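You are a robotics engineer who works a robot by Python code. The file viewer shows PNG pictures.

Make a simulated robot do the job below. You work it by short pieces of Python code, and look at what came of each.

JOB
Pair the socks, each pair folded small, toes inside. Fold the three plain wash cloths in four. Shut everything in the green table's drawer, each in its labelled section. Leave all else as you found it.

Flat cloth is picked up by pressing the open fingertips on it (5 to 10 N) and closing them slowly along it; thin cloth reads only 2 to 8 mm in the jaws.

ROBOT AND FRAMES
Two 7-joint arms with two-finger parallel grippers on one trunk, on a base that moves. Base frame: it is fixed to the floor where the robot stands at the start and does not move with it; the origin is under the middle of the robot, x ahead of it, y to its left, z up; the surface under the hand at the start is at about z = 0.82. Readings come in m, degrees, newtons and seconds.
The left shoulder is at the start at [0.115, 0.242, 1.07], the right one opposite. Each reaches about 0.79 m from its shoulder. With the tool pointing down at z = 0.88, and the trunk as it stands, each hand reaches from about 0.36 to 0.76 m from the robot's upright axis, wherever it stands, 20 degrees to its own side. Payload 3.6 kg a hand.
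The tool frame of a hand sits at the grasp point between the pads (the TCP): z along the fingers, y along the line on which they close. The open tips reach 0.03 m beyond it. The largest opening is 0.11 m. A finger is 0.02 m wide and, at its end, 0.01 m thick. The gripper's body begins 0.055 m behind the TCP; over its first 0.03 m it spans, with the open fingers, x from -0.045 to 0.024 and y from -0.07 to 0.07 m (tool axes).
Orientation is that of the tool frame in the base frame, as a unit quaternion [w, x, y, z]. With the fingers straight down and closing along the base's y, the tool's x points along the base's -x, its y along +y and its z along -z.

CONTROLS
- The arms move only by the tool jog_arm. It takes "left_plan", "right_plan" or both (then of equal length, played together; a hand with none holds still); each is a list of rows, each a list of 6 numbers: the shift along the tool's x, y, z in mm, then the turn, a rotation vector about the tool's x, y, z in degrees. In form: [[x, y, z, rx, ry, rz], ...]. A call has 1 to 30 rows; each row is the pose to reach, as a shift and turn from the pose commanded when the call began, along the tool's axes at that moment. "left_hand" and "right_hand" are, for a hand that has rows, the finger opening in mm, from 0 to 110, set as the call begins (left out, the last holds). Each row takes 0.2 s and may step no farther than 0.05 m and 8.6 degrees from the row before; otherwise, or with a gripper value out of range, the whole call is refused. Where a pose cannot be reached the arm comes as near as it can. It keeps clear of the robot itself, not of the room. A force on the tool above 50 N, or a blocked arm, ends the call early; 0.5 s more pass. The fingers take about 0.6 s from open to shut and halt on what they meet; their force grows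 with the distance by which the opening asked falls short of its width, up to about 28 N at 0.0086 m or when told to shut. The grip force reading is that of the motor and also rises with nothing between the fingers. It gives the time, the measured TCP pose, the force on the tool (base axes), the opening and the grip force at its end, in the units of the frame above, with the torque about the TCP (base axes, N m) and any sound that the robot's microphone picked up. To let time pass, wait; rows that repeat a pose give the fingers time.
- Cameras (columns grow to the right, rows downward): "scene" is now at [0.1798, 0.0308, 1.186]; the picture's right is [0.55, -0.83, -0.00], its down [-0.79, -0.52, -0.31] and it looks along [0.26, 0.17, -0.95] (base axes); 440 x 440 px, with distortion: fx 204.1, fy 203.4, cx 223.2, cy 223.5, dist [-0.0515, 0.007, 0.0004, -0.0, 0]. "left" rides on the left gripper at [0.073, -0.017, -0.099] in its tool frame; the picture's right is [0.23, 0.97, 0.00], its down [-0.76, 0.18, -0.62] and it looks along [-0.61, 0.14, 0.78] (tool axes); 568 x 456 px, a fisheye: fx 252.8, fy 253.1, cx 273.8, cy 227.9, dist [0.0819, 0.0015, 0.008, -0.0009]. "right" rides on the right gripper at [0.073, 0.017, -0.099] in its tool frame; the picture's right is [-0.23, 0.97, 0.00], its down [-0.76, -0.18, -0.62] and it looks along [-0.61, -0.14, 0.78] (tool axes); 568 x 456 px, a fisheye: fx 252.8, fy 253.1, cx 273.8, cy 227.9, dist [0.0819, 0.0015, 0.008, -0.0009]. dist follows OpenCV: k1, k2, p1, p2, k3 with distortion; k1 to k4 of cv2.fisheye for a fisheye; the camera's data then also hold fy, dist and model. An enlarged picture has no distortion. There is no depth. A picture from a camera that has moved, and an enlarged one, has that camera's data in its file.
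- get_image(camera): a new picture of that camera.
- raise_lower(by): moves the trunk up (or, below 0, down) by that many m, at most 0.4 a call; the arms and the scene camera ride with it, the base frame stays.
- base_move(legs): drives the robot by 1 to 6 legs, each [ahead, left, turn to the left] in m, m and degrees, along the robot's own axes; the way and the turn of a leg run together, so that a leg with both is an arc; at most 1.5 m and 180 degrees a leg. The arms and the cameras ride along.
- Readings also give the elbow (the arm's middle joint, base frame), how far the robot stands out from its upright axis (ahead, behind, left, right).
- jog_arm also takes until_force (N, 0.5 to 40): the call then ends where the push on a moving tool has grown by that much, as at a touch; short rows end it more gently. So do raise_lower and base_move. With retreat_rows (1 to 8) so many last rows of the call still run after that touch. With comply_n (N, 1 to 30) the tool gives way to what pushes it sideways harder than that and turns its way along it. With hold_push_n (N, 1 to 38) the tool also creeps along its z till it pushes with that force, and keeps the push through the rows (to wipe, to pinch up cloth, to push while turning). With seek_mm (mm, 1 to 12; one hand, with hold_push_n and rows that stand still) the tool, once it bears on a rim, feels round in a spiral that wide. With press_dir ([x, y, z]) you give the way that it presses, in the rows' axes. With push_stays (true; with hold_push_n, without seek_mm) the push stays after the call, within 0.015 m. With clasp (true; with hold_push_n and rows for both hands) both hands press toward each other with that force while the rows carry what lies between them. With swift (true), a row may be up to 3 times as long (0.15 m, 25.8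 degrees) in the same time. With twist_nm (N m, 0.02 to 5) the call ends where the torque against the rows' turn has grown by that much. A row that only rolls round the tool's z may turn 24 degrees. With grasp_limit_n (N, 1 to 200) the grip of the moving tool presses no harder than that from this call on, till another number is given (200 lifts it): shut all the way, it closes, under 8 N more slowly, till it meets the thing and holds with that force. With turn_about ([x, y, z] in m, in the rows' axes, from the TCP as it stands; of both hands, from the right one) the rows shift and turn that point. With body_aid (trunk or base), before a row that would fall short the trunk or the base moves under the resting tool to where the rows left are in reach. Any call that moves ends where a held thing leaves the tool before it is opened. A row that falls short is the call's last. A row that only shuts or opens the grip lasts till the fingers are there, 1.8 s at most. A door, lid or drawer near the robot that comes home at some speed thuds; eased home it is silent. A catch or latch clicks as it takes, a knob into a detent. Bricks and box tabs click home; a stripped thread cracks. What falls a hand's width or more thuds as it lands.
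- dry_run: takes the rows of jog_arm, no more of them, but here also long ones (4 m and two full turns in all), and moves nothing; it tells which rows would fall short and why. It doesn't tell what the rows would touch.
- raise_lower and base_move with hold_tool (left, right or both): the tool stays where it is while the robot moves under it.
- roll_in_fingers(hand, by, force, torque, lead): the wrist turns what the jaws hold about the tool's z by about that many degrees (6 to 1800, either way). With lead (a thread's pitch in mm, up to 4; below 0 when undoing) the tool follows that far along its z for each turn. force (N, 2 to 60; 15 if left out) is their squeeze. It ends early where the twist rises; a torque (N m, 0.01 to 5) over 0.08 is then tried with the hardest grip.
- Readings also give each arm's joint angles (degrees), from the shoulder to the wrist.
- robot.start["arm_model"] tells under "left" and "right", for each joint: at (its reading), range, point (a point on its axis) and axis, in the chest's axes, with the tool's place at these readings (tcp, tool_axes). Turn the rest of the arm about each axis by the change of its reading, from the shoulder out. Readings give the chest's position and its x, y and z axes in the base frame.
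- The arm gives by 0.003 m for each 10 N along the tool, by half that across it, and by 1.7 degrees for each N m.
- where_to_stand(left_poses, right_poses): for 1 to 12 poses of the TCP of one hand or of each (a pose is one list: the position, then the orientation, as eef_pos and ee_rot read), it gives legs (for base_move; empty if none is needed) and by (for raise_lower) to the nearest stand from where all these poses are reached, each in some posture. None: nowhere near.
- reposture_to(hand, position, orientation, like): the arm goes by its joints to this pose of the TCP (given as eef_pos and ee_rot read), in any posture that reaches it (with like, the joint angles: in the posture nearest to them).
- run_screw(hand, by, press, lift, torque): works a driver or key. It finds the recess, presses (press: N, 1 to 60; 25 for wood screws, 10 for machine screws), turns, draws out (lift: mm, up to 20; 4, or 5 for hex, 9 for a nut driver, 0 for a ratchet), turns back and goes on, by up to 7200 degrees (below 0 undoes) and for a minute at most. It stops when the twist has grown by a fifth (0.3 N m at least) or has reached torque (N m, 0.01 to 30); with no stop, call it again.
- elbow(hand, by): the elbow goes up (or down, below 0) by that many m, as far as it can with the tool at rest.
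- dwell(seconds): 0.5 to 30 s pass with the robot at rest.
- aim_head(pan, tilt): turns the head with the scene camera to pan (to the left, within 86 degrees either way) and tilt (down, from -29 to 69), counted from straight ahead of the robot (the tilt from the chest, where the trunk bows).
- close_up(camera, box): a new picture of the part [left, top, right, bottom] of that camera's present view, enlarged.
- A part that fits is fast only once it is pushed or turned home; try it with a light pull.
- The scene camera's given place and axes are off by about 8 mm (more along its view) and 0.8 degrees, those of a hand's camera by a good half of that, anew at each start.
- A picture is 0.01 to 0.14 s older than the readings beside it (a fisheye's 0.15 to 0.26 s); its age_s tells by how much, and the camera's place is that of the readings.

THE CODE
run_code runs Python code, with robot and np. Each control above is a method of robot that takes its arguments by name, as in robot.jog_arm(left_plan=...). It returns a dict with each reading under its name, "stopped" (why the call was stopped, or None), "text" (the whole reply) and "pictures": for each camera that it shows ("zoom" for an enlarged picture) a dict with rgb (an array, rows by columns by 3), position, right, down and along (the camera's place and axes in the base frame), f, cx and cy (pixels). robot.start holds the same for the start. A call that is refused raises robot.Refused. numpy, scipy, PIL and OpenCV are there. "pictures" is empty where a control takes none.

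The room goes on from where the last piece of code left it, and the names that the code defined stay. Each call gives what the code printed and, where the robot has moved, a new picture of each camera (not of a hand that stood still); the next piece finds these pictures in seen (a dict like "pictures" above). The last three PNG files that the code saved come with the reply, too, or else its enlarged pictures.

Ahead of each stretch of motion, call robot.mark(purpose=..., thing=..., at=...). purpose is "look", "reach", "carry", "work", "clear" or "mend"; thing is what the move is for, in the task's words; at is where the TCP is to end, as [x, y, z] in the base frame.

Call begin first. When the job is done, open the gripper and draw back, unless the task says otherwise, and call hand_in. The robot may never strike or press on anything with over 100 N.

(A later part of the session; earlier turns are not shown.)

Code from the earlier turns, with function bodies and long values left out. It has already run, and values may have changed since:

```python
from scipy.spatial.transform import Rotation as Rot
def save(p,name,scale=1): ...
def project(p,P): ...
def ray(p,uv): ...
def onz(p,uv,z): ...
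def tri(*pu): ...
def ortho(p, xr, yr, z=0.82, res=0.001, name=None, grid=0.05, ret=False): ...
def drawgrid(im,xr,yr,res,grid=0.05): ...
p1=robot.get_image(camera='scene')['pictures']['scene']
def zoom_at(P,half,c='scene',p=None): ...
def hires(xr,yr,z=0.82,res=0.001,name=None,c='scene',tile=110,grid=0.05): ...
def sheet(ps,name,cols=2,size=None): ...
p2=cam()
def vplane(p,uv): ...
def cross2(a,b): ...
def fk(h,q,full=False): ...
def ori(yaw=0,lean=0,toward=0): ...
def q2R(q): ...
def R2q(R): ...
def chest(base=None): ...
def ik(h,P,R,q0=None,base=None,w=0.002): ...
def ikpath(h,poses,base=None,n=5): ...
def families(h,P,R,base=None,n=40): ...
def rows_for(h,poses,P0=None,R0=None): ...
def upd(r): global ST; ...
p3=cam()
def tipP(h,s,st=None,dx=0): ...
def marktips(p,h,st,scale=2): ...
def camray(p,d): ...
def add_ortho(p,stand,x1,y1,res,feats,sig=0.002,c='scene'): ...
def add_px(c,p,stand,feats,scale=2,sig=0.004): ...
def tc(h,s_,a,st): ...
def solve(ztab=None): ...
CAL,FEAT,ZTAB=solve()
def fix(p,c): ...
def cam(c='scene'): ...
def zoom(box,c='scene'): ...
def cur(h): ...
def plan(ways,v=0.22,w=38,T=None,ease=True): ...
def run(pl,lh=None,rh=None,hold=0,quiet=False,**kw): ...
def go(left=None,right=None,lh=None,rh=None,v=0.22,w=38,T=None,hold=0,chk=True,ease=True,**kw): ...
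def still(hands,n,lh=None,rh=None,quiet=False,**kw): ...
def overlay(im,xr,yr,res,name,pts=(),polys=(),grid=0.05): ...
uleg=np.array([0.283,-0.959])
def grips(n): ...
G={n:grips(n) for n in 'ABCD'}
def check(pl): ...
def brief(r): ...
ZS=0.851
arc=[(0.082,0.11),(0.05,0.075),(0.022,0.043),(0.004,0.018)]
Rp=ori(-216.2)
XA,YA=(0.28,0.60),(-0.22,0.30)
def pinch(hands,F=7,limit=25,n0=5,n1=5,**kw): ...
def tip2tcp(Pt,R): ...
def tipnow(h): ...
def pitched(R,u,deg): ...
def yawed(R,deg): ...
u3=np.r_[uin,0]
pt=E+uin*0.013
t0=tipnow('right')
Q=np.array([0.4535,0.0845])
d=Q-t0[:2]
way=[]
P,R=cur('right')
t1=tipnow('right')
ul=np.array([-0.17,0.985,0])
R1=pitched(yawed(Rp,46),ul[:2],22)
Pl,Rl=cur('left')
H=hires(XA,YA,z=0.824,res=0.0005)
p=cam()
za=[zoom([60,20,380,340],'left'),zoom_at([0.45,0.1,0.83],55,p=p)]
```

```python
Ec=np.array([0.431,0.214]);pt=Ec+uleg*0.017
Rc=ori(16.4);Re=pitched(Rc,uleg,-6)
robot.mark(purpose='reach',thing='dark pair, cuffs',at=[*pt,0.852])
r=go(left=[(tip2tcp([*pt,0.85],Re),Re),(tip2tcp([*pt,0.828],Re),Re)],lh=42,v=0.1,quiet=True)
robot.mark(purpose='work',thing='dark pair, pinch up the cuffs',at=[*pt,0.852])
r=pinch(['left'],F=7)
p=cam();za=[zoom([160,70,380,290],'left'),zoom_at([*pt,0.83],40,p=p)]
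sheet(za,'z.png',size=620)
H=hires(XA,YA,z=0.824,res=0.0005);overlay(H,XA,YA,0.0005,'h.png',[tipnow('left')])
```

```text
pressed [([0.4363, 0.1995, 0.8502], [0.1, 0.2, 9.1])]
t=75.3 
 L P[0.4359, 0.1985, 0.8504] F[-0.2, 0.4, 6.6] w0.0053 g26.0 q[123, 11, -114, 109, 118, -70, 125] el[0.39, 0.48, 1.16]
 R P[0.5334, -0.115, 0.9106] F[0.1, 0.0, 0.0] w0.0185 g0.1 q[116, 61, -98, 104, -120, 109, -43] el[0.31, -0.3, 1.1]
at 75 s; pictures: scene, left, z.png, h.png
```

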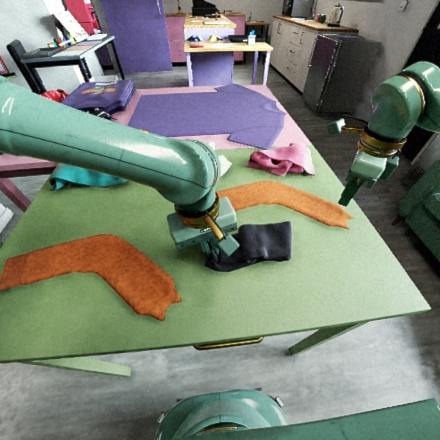

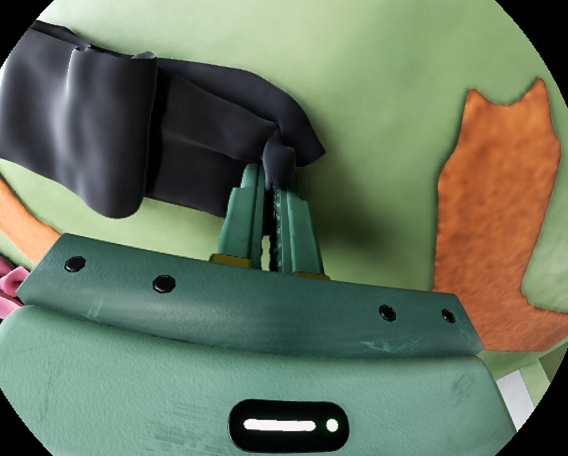

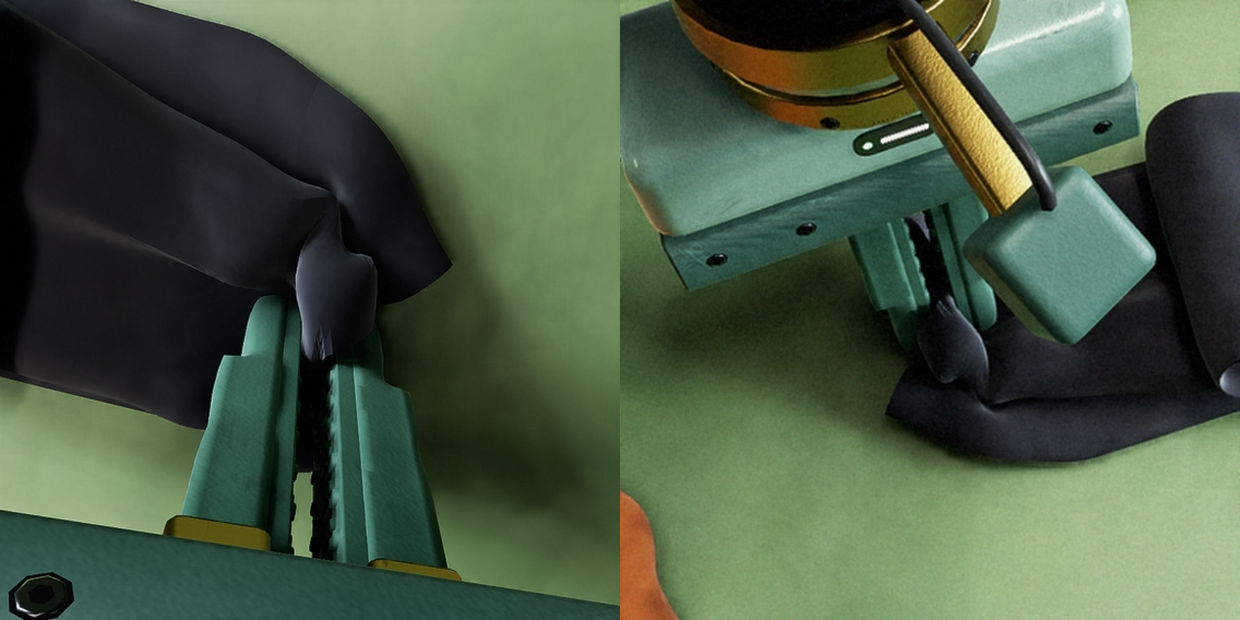

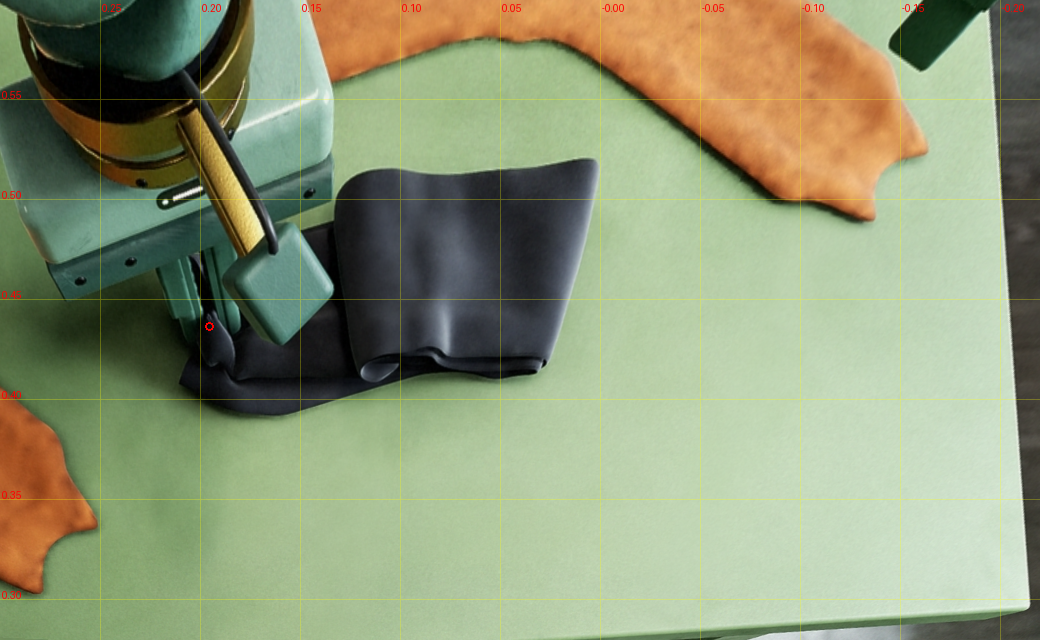

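```python
t0=tipnow('left');Q=np.array([0.462,0.083]);d=Q-t0[:2];way=[]
for f,h,pi,yw in[(0.06,0.028,0,-1),(0.28,0.055,9,-3),(0.56,0.063,20,-6),(0.84,0.05,30,-8),(1.0,0.032,35,-10)]:
    Rb=yawed(Rc,yw);uu=Rot.from_euler('z',yw,degrees=True).apply([*uleg,0])[:2];R=pitched(Rb,uu,pi)
    way.append((tip2tcp(np.r_[t0[:2]+d*f,t0[2]+h],R),R))
robot.mark(purpose='work',thing='dark pair, fold the cuffs over the roll',at=way[-1][0].tolist())
r=go(left=way,v=0.10,w=30)
p=cam();za=[zoom([130,30,410,310],'left'),zoom_at([0.45,0.09,0.83],55,p=p)]
sheet(za,'z.png',size=620)
```

```text
left hand would fall short: row 8, 9, 10, 11 (row 8: joint 2 at its end (1 is at the shoulder); short by 0.008 m and 2.0 degrees; no clear posture reaches the last pose from here; it does with the base 0.0 m ahead and -0.1 to the left; it does with the tool turned by [-30.0, -3.0, 0.0] degrees about the base axes; with body_aid the robot looks for a place from which the rows are in reach)
Traceback (most recent call last):
  File "code35", line 7, in <module>
    r=go(left=way,v=0.10,w=30)
  File "code16", line 52, in go
    if chk and not check(pl): raise RuntimeError('out of reach')
                              ^^^^^^^^^^^^^^^^^^^^^^^^^^^^^^^^^^
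RuntimeError: out of reach
at 75 s; pictures: scene
```

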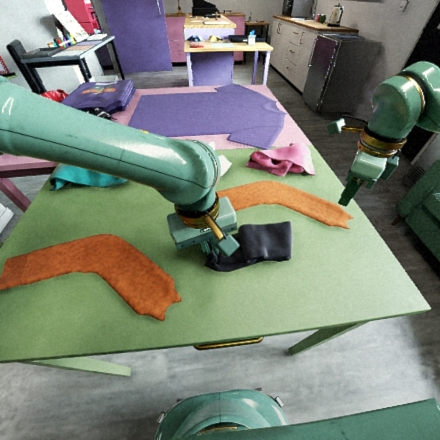

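```python
def cuffway(pe,extra=False):
    way=[]
    for f,h,k,yw in[(0.06,0.028,0,-1),(0.28,0.055,.3,-3),(0.56,0.063,.6,-6),(0.84,0.05,.85,-8),(1.0,0.032,1,-10)]+([(1.2,0.036,0.7,-10)] if extra else []):
        Rb=yawed(Rc,yw);uu=Rot.from_euler('z',yw,degrees=True).apply([*uleg,0])[:2];R=pitched(Rb,uu,pe*k)
        way.append((tip2tcp(np.r_[t0[:2]+d*f,t0[2]+h],R),R))
    return way
for pe in(22,18,14,10):
    print(pe,check(plan({'left':cuffway(pe,True)},0.1,30)))
```

```text
left hand would fall short: row 10, 11, 12 (row 10: joint 2 at its end (1 is at the shoulder); short by 0.018 m and 2.0 degrees; no clear posture reaches the last pose from here; it does with the base 0.0 m ahead and -0.1 to the left; it does with the tool turned by [-15.0, -2.0, 0.0] degrees about the base axes; with body_aid the robot looks for a place from which the rows are in reach)
22 False
left hand would fall short: row 9, 10, 11 (row 9: joint 2 at its end (1 is at the shoulder); short by 0.005 m and 1.0 degrees; the last pose is in reach with the trunk moved by -0.15 m; with body_aid the robot looks for a place from which the rows are in reach)
18 False
14 True
10 True
at 75 s; pictures: scene
```

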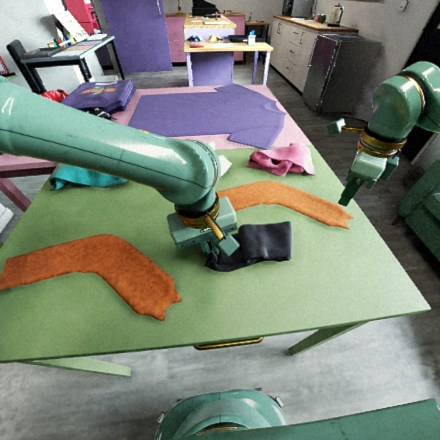

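```python
way=cuffway(14)
robot.mark(purpose='work',thing='dark pair, fold the cuffs over the roll',at=way[-1][0].tolist())
r=go(left=way,v=0.10,w=30)
p=cam();za=[zoom([130,30,410,310],'left'),zoom_at([0.45,0.09,0.83],55,p=p)]
sheet(za,'z.png',size=620)
```

```text
t=77.8 
 L P[0.4628, 0.0762, 0.8793] F[-0.2, 0.8, 0.2] w0.0050 g25.9 q[115, -22, -105, 61, 143, -113, 121] el[0.38, 0.3, 1.11]
 R P[0.5335, -0.1152, 0.9106] F[-0.1, -0.2, 0.0] w0.0185 g0.0 q[116, 61, -98, 104, -120, 109, -43] el[0.31, -0.3, 1.1]
at 78 s; pictures: scene, left, z.png
```

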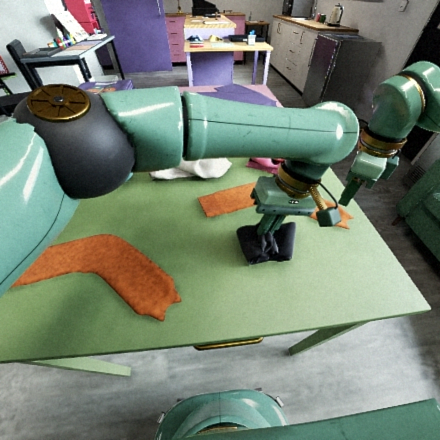

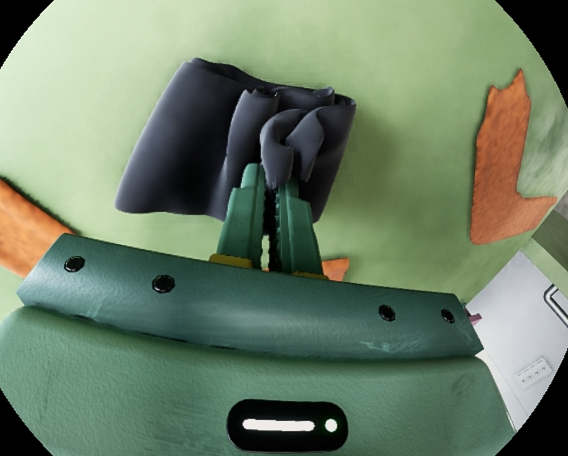

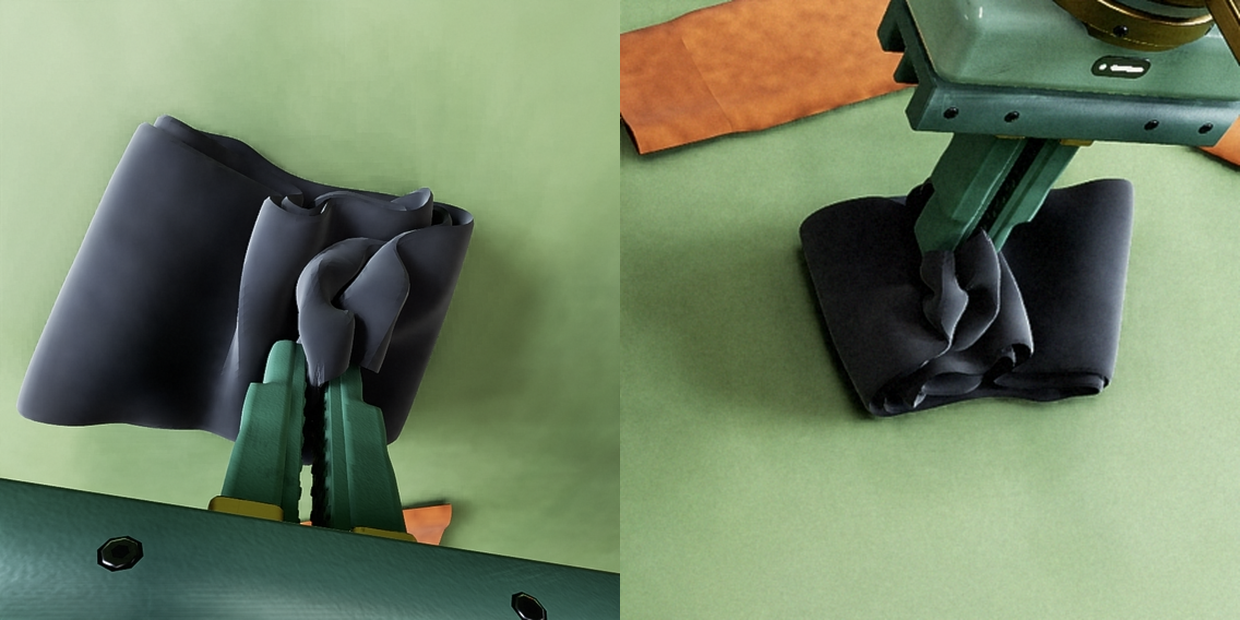

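```python
robot.mark(purpose='clear',thing='dark pair, cuffs',at=[0.47,0.06,0.92])
r=still(['left'],1,lh=16,quiet=True)
t1=tipnow('left');Rb=yawed(Rc,-10);uu=np.array([0.11,-0.994]);R1=pitched(Rb,uu,9);R2=pitched(Rb,uu,3)
dl,dr=G['D'];RLo=ori(80);RRo=ori(-126.2)
r=go(left=[(tip2tcp(t1+np.r_[uu*0.024,0.002],R1),R1),(tip2tcp(t1+np.r_[uu*0.03,0.03],R2),R2),([0.54,0.15,0.925],ori(45)),([*dl,0.90],RLo)],v=0.14,w=35)
XB,YB=(0.33,0.72),(-0.2,0.3)
H=hires(XB,YB,z=0.824,res=0.0005);overlay(H,XB,YB,0.0005,'h.png',[dl,dr])
p=cam();za=[zoom_at([0.46,0.07,0.83],40,p=p)];save(za[0],'z.png',1.5)
def oray(p,x1,y1,res,col,row):
    q=fix(p,'scene');v=camray(p,np.array([x1-row*res,y1-col*res,0.82])-p['position'])@np.array([q['right'],q['down'],q['along']]);return q['position'][:2],v[:2]/np.linalg.norm(v[:2])
o1=oray(p1,0.98,0.8,0.0008,97,640);o3=oray(p3,0.95,0.8,0.0008,108,608);o2=oray(p2,0.7,0.9,0.0008,231,307)
print('door edge',cross2(o1,o3),cross2(o1,o2))
```

```text
t=81.8 
 L P[0.5851, 0.1938, 0.9007] F[-0.5, -0.1, -0.3] w0.0160 g0.1 q[119, -1, -110, 62, 140, -94, 164] el[0.4, 0.41, 1.14]
 R P[0.5337, -0.1151, 0.9104] F[0.4, 0.1, 0.0] w0.0185 g0.1 q[116, 61, -98, 104, -120, 109, -43] el[0.31, -0.3, 1.1]
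door edge [0.4756 0.7388] [0.476  0.7402]
at 82 s; pictures: scene, left, h.png, z.png
```

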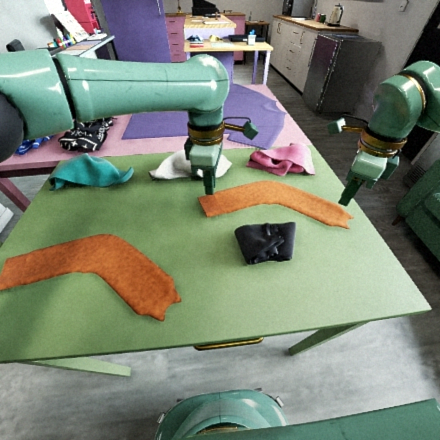

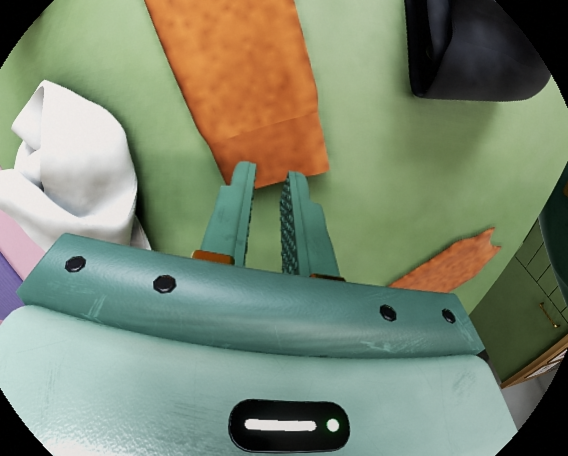

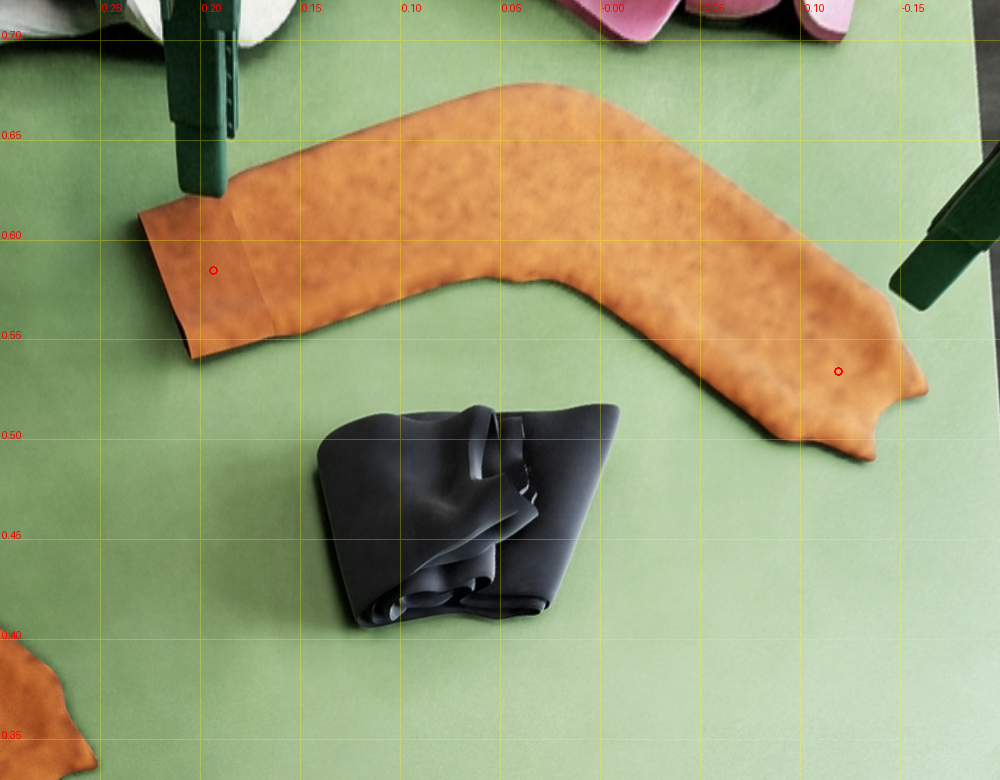

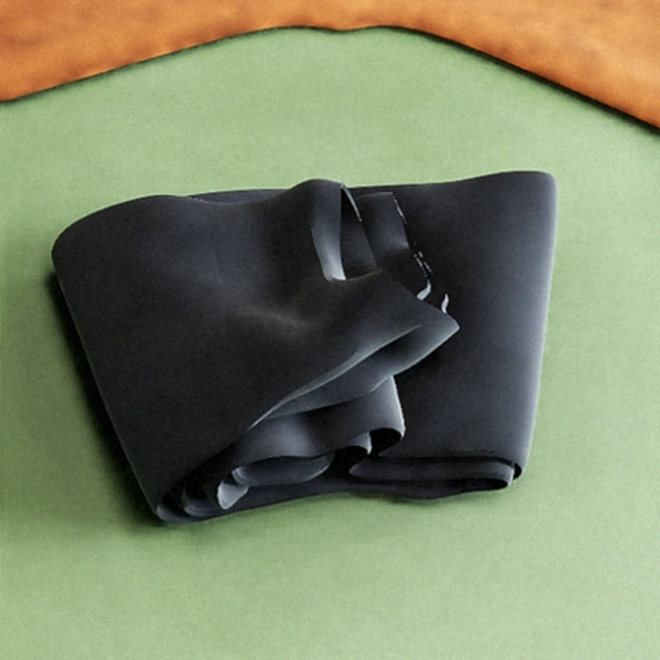

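```python
robot.mark(purpose='reach',thing='far orange sock',at=[*dl,0.851])
r=go(left=[([*dl,0.858],RLo)],right=[([*dr,0.858],RRo)],lh=38,rh=38,v=0.1,quiet=True)
robot.mark(purpose='work',thing='far orange sock, pinch up',at=[*dl,0.851])
r=pinch(['left','right'],F=7)
p=cam();sheet([zoom_at([*dl,0.83],25,p=p),zoom_at([*dr,0.83],28,p=p)],'z.png')
```

```text
pressed [([0.5838, 0.1931, 0.8494], [0.9, -0.5, 7.6]), ([0.5344, -0.1196, 0.8516], [0.3, -0.7, 6.9])]
t=86.4 
 L P[0.5836, 0.1928, 0.8494] F[-0.8, 0.4, 6.6] w0.0034 g27.5 q[114, -2, -112, 62, 134, -90, 163] el[0.41, 0.41, 1.1]
 R P[0.5341, -0.1192, 0.8517] F[-0.9, 1.5, 7.2] w0.0034 g27.7 q[108, 62, -99, 104, -121, 100, -39] el[0.31, -0.3, 1.07]
at 87 s; pictures: scene, right, left, z.png
```

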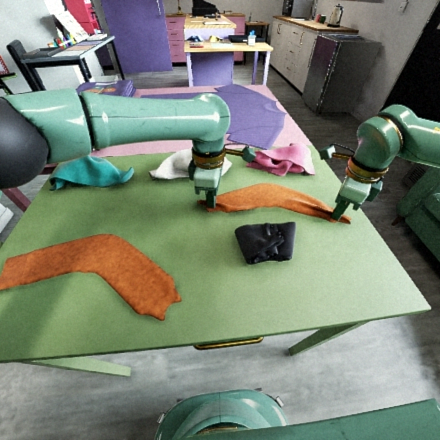

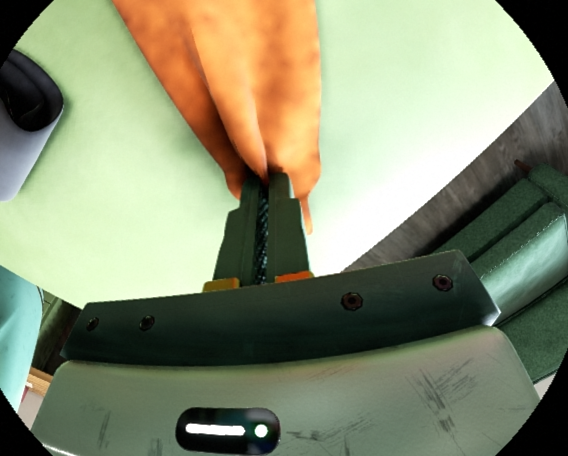

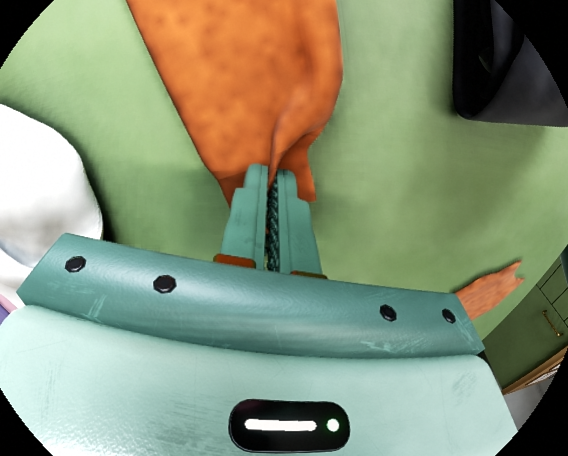

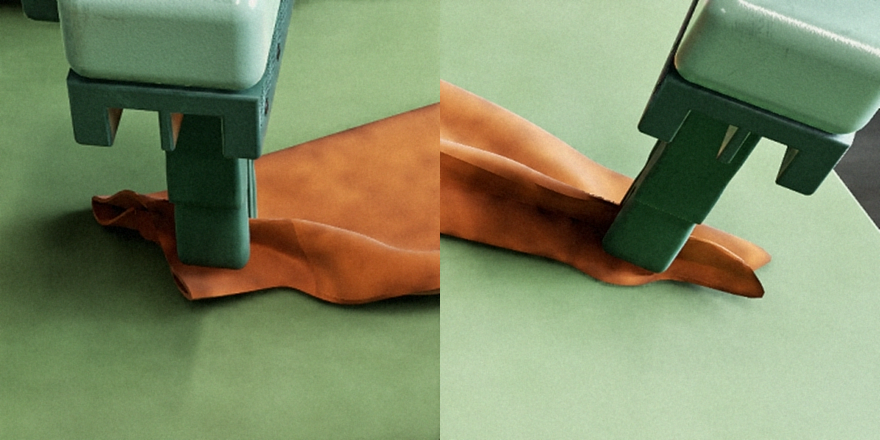

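```python
cl,cr=G['C'];nrm=np.array([0.98,-0.2])
dyaw=np.degrees(np.arctan2(*(dl-dr))-np.arctan2(*(cl-cr)));print('turn',dyaw)
RL2=ori(80+dyaw);RR2=ori(-126.2+dyaw)
wl=[([*(dl+nrm*0.015),0.93],RLo),([*(dl+nrm*0.01+[0,0.05]),1.015],RLo),([*(cl+nrm*0.08+[0,-0.06]),1.01],RL2)]+[([*(cl+nrm*o),ZS+h],RL2) for o,h in arc]
wr=[([*(dr+nrm*0.015),0.93],RRo),([*(dr+nrm*0.01+[0,0.05]),1.015],RRo),([*(cr+nrm*0.08+[0,-0.06]),1.01],RR2)]+[([*(cr+nrm*o),ZS+h],RR2) for o,h in arc]
print(check(plan({'left':wl,'right':wr})))
ikpath('left',wl[2:],n=3)
robot.mark(purpose='carry',thing='far orange sock onto its mate',at=[*cl,0.855])
r=go(left=wl[:4],right=wr[:4],v=0.17)
upd(robot.aim_head(pan=28,tilt=50))
r=go(left=wl[4:],right=wr[4:],v=0.10)
XC,YC=(0.25,0.58),(0.2,0.72)
H=hires(XC,YC,z=0.823,res=0.0005);overlay(H,XC,YC,0.0005,'h.png',[FEAT[k] for k in('Ccf','Ct1','Ct2')])
```

```text
turn -2.3840242924157033
True
left [0.487 0.535 1.01 ] err 0.000 0.0 q [ 142.   56. -115.  101.  147. -113.  152.] elbow [0.24 0.68 1.18]
left [0.489 0.594 0.961] err 0.000 0.0 q [ 136.   64. -115.   98.  139. -110.  142.] elbow [0.22 0.71 1.14]
left [0.458 0.601 0.926] err 0.000 0.0 q [ 134.   70. -116.  107.  133. -107.  142.] elbow [0.2  0.72 1.12]
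left [0.431 0.606 0.894] err 0.000 0.0 q [ 131.   76. -117.  113.  127. -104.  142.] elbow [0.17 0.73 1.1 ]
left [0.413 0.61  0.869] err 0.000 0.0 q [ 129.   80. -119.  116.  123. -101.  141.] elbow [0.15 0.74 1.09]
t=91.4 
 L P[0.4912, 0.5952, 0.9564] F[-0.7, 0.0, -0.3] w0.0034 g27.3 q[131, 65, -109, 98, 138, -113, 143] el[0.23, 0.71, 1.13]
 R P[0.4266, 0.2833, 0.9571] F[-0.3, 0.0, 0.1] w0.0034 g28.2 q[115, 0, -86, 92, -118, 115, 6] el[0.43, -0.01, 1.12]
t=94.8 
 L P[0.4121, 0.6093, 0.8695] F[-0.4, -0.4, -0.3] w0.0034 g27.6 q[123, 81, -111, 116, 123, -102, 141] el[0.15, 0.74, 1.08]
 R P[0.3491, 0.2992, 0.8694] F[0.5, 0.1, 0.2] w0.0034 g28.5 q[103, -5, -90, 103, -128, 110, 24] el[0.43, 0.02, 1.06]
at 95 s; pictures: scene, right, left, h.png
```

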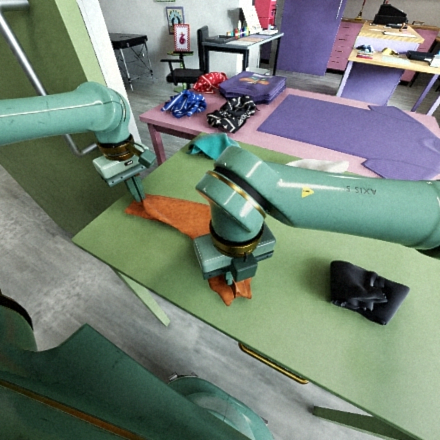

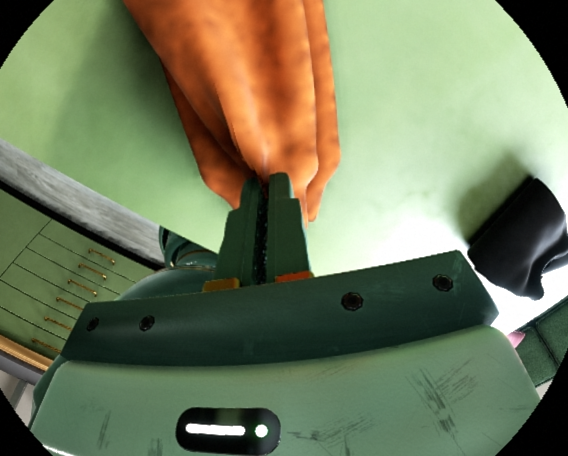

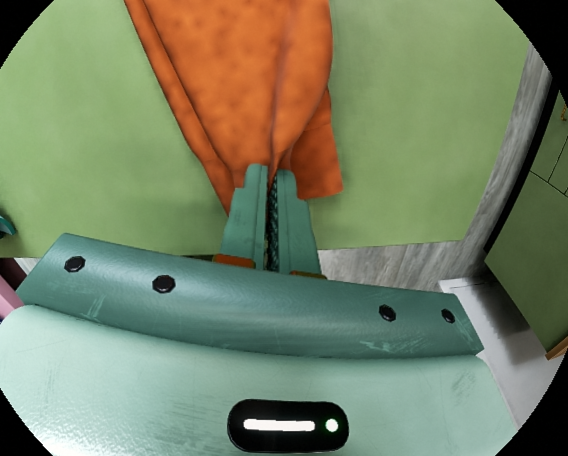

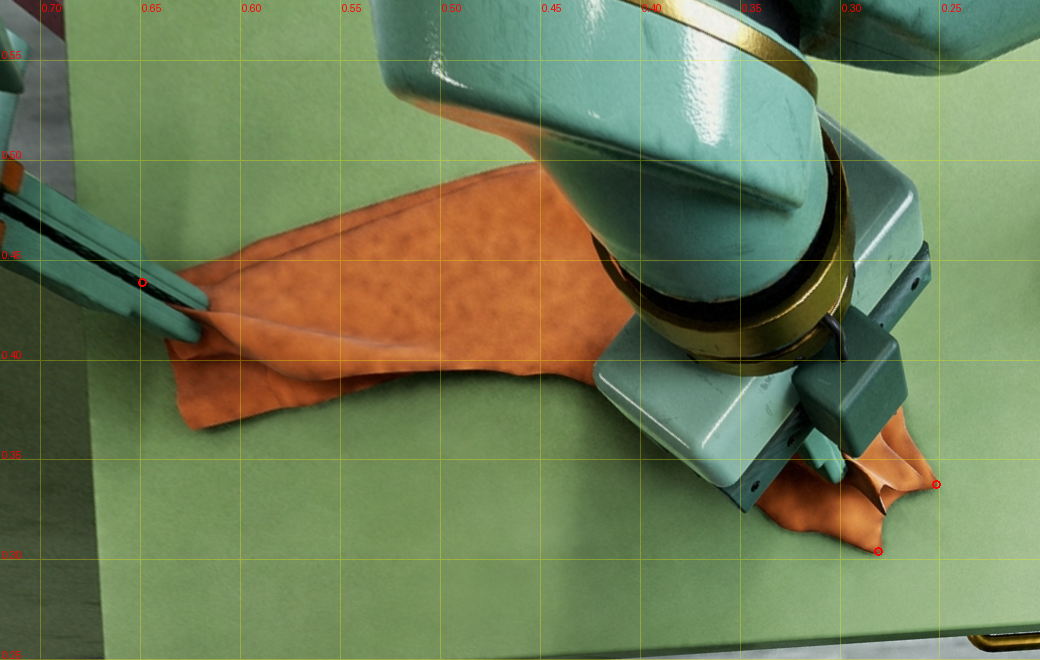

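```python
r=go(left=[([*cl,0.8530],RL2)],right=[([*cr,0.8535],RR2)],v=0.05)
r=still(['left','right'],3,lh=44,rh=44)
uinC=np.array([0.622,0.783]);ulegC=np.array([0.26,-0.966])
TC=(FEAT['Ct1']+FEAT['Ct2'])/2;pt=TC+uinC*0.026
RpC=ori(-38.5);Re=pitched(RpC,uinC,-6)
robot.mark(purpose='reach',thing='orange pair, toes',at=[*pt,0.853])
r=go(left=[([*cl,0.878],RL2),([0.41,0.50,0.91],ori(30)),(tip2tcp([*pt,0.865],Re),Re)],
     right=[([*cr,0.878],RR2),([0.42,0.10,0.94],ori(-150)),([0.50,-0.08,0.95],ori(-175))],v=0.18)
H=hires(XC,YC,z=0.823,res=0.0005);overlay(H,XC,YC,0.0005,'h.png',[FEAT[k] for k in('Ccf','Ct1','Ct2')])
def handortho(c,xr,yr,z,res,name,pts=(),tips=True):
    im=hires(xr,yr,z=z,res=res,c=c,tile=240);polys=[]
    overlay(im,xr,yr,res,name,pts,polys,grid=0.02)
def foot(Pt,R,w):
    return [[np.array(Pt)+R@np.array([a,s*b,0]) for a,b in[(-.01,w/2),(.01,w/2),(.01,w/2+.01),(-.01,w/2+.01)]] for s in(-1,1)]
xr,yr=(0.28,0.44),(0.22,0.40)
overlay(hires(xr,yr,z=0.823,res=0.0003,c='left',tile=240),xr,yr,0.0003,'hl.png',polys=foot([*pt,0.82],Re,0.04),grid=0.02)
```

```text
t=96.0 
 L P[0.4092, 0.6105, 0.8541] F[0.6, -0.6, 4.3] w0.0034 g28.1 q[120, 81, -112, 117, 119, -100, 141] el[0.15, 0.74, 1.08]
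 R P[0.3462, 0.2999, 0.8544] F[1.2, -0.1, 3.3] w0.0034 g27.9 q[102, -5, -92, 104, -129, 109, 26] el[0.43, 0.02, 1.05]
t=97.8 
 L P[0.4096, 0.6108, 0.8548] F[-0.8, -0.3, -0.1] w0.0433 g0.0 q[120, 81, -112, 117, 120, -100, 141] el[0.15, 0.74, 1.08]
 R P[0.3458, 0.2998, 0.8539] F[-0.3, 0.1, 1.5] w0.0433 g0.1 q[102, -5, -92, 104, -129, 109, 26] el[0.43, 0.02, 1.05]
t=101.9 
 L P[0.335, 0.2841, 0.8926] F[-0.2, -0.6, 0.1] w0.0435 g0.0 q[117, 24, -98, 136, 126, -104, 102] el[0.38, 0.55, 1.13]
 R P[0.5008, -0.0807, 0.9488] F[0.6, 0.2, -0.1] w0.0433 g0.0 q[114, 60, -88, 112, -123, 120, 10] el[0.32, -0.3, 1.1]
at 102 s; pictures: scene, right, left, h.png, hl.png
```

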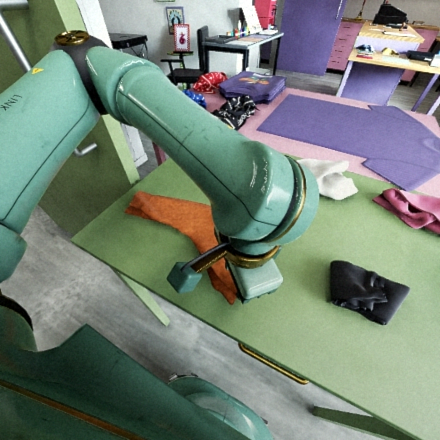

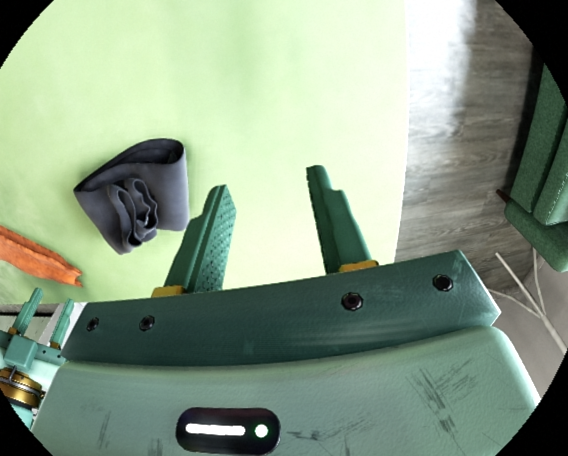

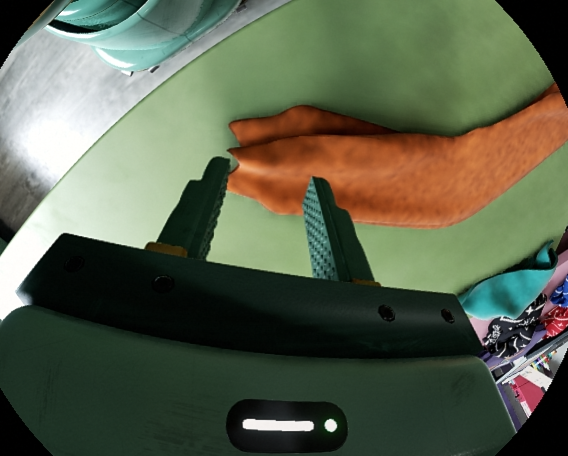

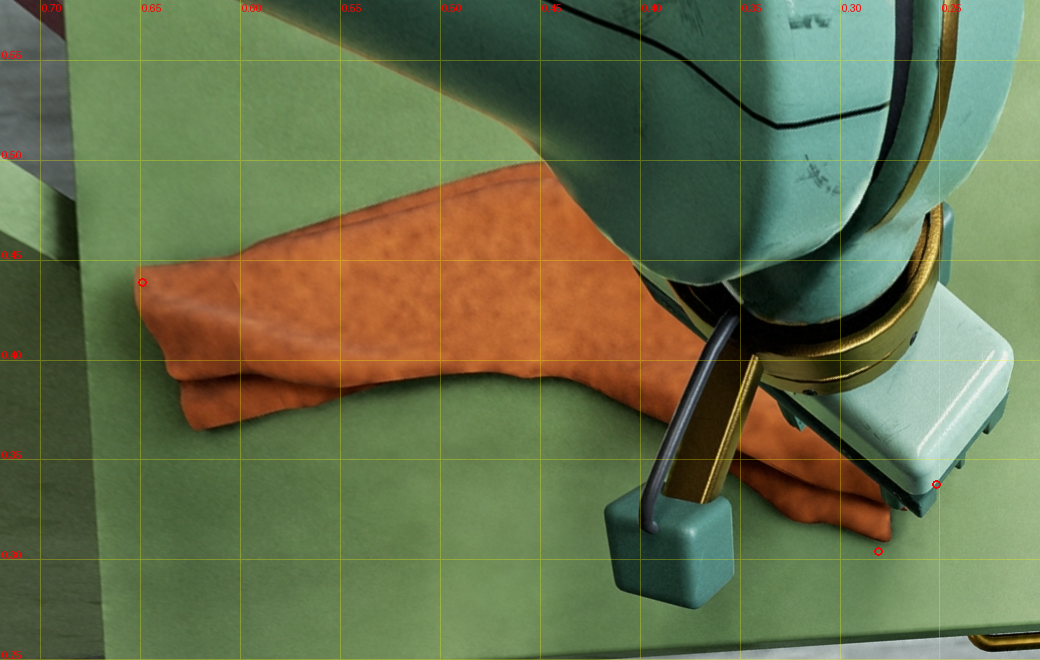

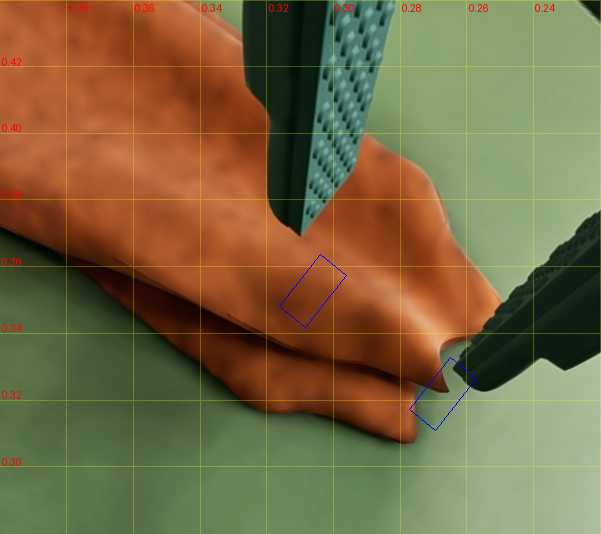

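```python
pt=TC+uinC*0.024+np.array([0.783,-0.622])*0.006
r=go(left=[(tip2tcp([*pt,0.828],Re),Re)],v=0.1,quiet=True)
robot.mark(purpose='work',thing='orange pair, pinch up the toes',at=[*pt,0.852])
r=pinch(['left'],F=7)
save(zoom([160,70,380,290],'left'),'z.png',1.5)
```

```text
pressed [([0.3392, 0.2794, 0.8526], [0.2, -0.6, 8.2])]
t=106.4 
 L P[0.3394, 0.2796, 0.8524] F[-0.1, -0.8, 7.2] w0.0034 g28.0 q[111, 23, -102, 135, 117, -103, 102] el[0.39, 0.54, 1.09]
 R P[0.5003, -0.0805, 0.9491] F[0.3, 0.1, -0.2] w0.0433 g0.0 q[114, 60, -88, 112, -123, 120, 10] el[0.32, -0.3, 1.1]
at 106 s; pictures: scene, left, z.png
```

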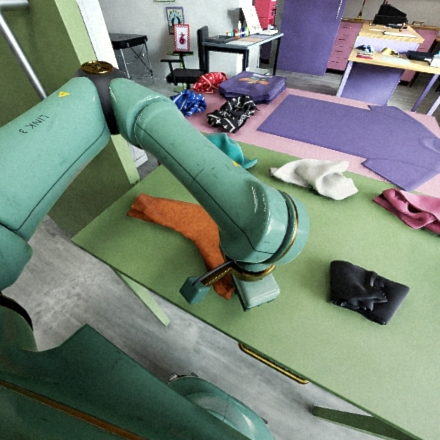

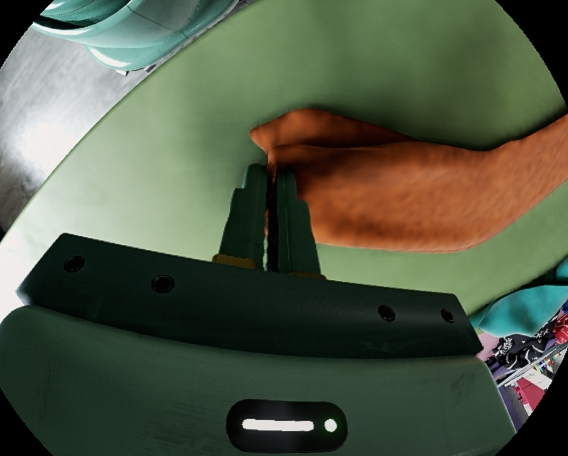

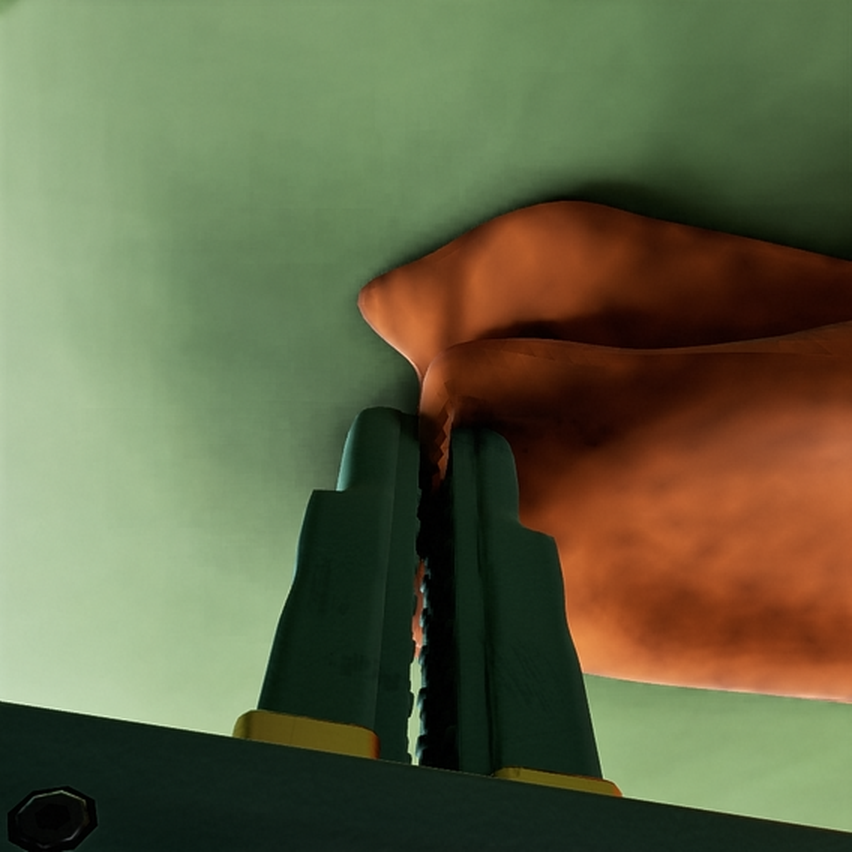

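```python
t0=tipnow('left');u3C=np.r_[uinC,0];way=[]
for a,h,pi in[(0.008,0.022,0),(0.038,0.044,14),(0.070,0.036,28),(0.088,0.020,35)]:
    R=pitched(RpC,uinC,pi);way.append((tip2tcp(t0+u3C*a+[0,0,h],R),R))
robot.mark(purpose='work',thing='orange pair, fold the toes in',at=way[-1][0].tolist())
r=go(left=way,v=0.09,w=28)
p=cam();za=[zoom([130,30,410,310],'left'),zoom_at([0.39,0.33,0.83],55,p=p)]
sheet(za,'z.png',size=620)
```

```text
t=108.9 
 L P[0.4062, 0.3641, 0.8645] F[-0.9, 0.3, -0.4] w0.0032 g27.8 q[93, 52, -84, 112, 144, -96, 43] el[0.29, 0.67, 1.03]
 R P[0.5005, -0.0803, 0.9492] F[0.5, 0.0, 0.0] w0.0433 g0.1 q[114, 60, -88, 112, -123, 120, 10] el[0.32, -0.3, 1.1]
at 109 s; pictures: scene, left, z.png
```

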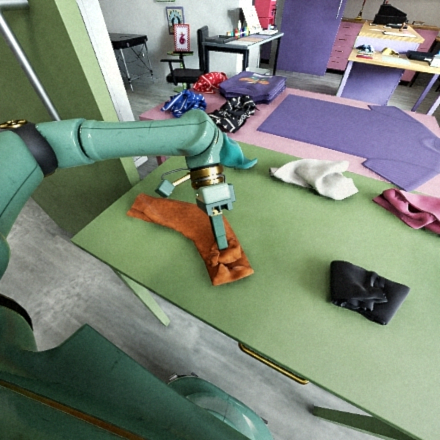

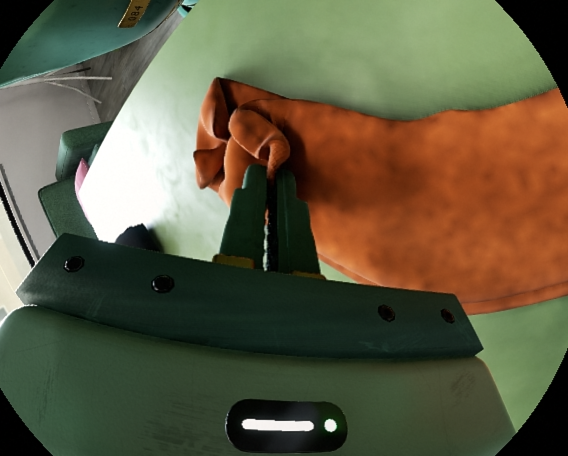

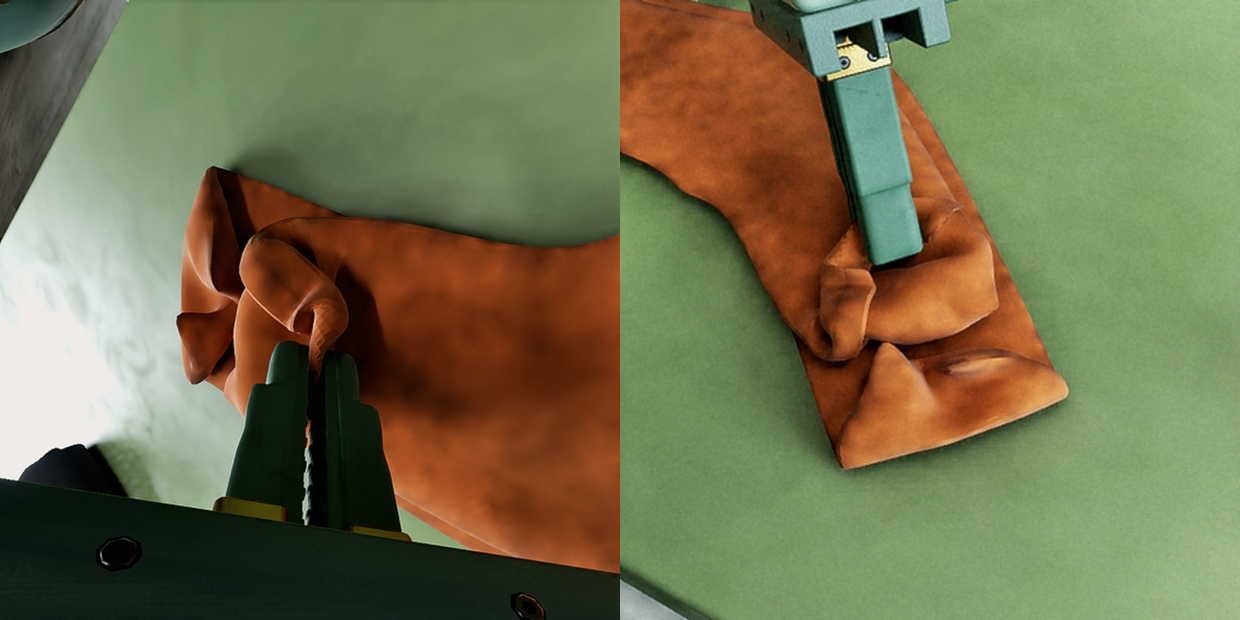

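```python
robot.mark(purpose='clear',thing='orange pair, toes',at=[0.38,0.33,0.90])
r=still(['left'],1,lh=14,quiet=True)
P,R=cur('left');t1=tipnow('left');R1=pitched(RpC,uinC,25);R2=pitched(RpC,uinC,-6)
r=go(left=[(tip2tcp(t1+u3C*0.018+[0,0,0.008],R),R),(tip2tcp(t1+u3C*0.015+[0,0,0.03],R1),R1),(tip2tcp(t0+u3C*0.04+[0,0,0.05],R2),R2)],v=0.1,w=35)
xr,yr=(0.28,0.52),(0.22,0.52)
overlay(hires(xr,yr,z=0.824,res=0.0004,c='left',tile=240),xr,yr,0.0004,'hl.png',grid=0.02)
save(zoom([130,30,410,310],'left'),'z.png',1.5)
```

```text
t=116.1 
 L P[0.364, 0.312, 0.9026] F[-0.7, 0.0, -0.3] w0.0143 g0.0 q[117, 32, -97, 134, 127, -106, 94] el[0.36, 0.58, 1.13]
 R P[0.5006, -0.0805, 0.949] F[0.1, 0.1, -0.1] w0.0433 g0.1 q[114, 60, -88, 112, -123, 120, 10] el[0.32, -0.3, 1.1]
at 116 s; pictures: scene, left, hl.png, z.png
```

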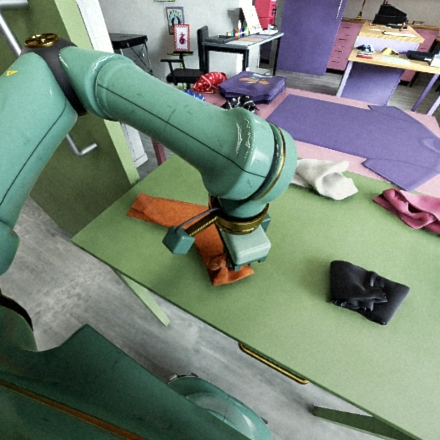

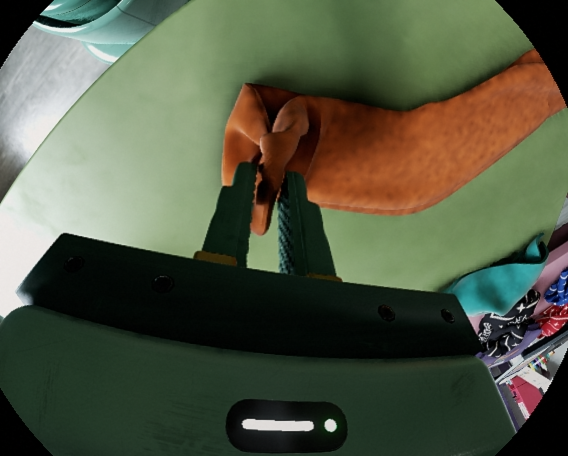

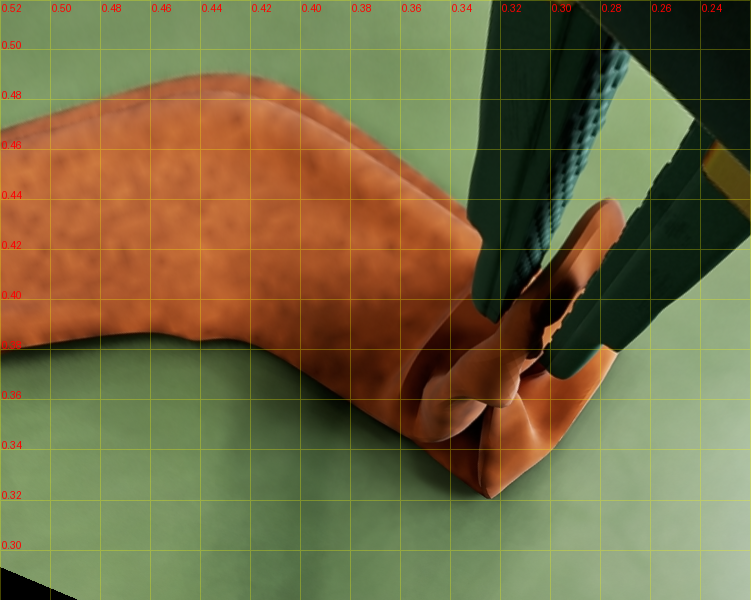

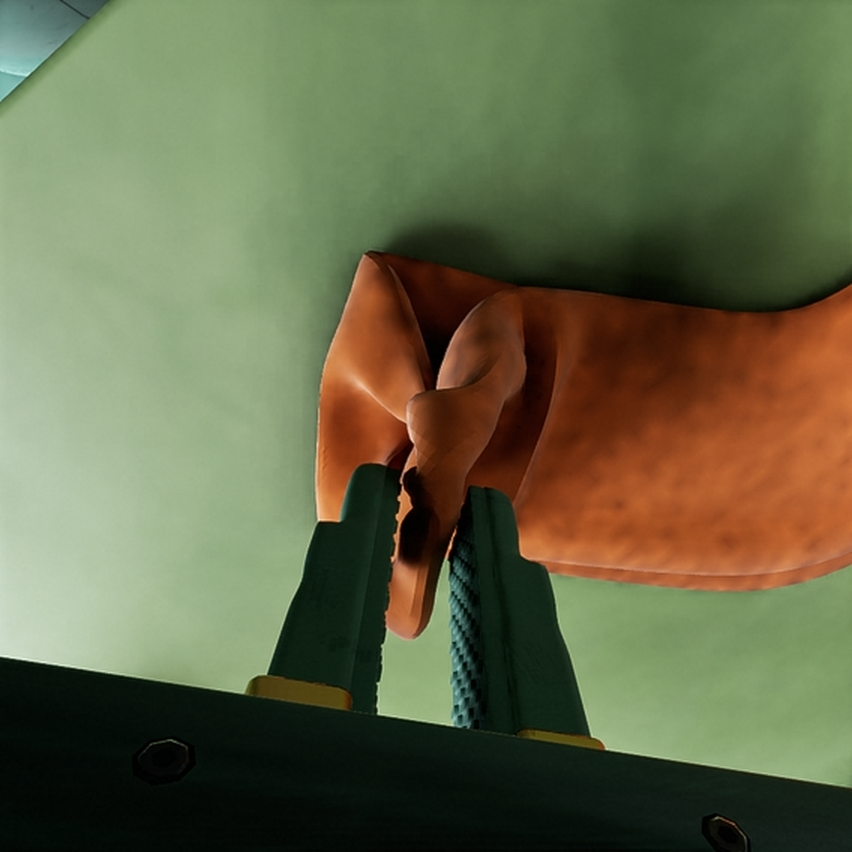

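```python
p=cam();za=[zoom([220,120,320,260],'left'),zoom_at([0.37,0.32,0.85],38,p=p)]
sheet(za,'z.png',size=620)
```

```text
at 116 s; pictures: z.png
```

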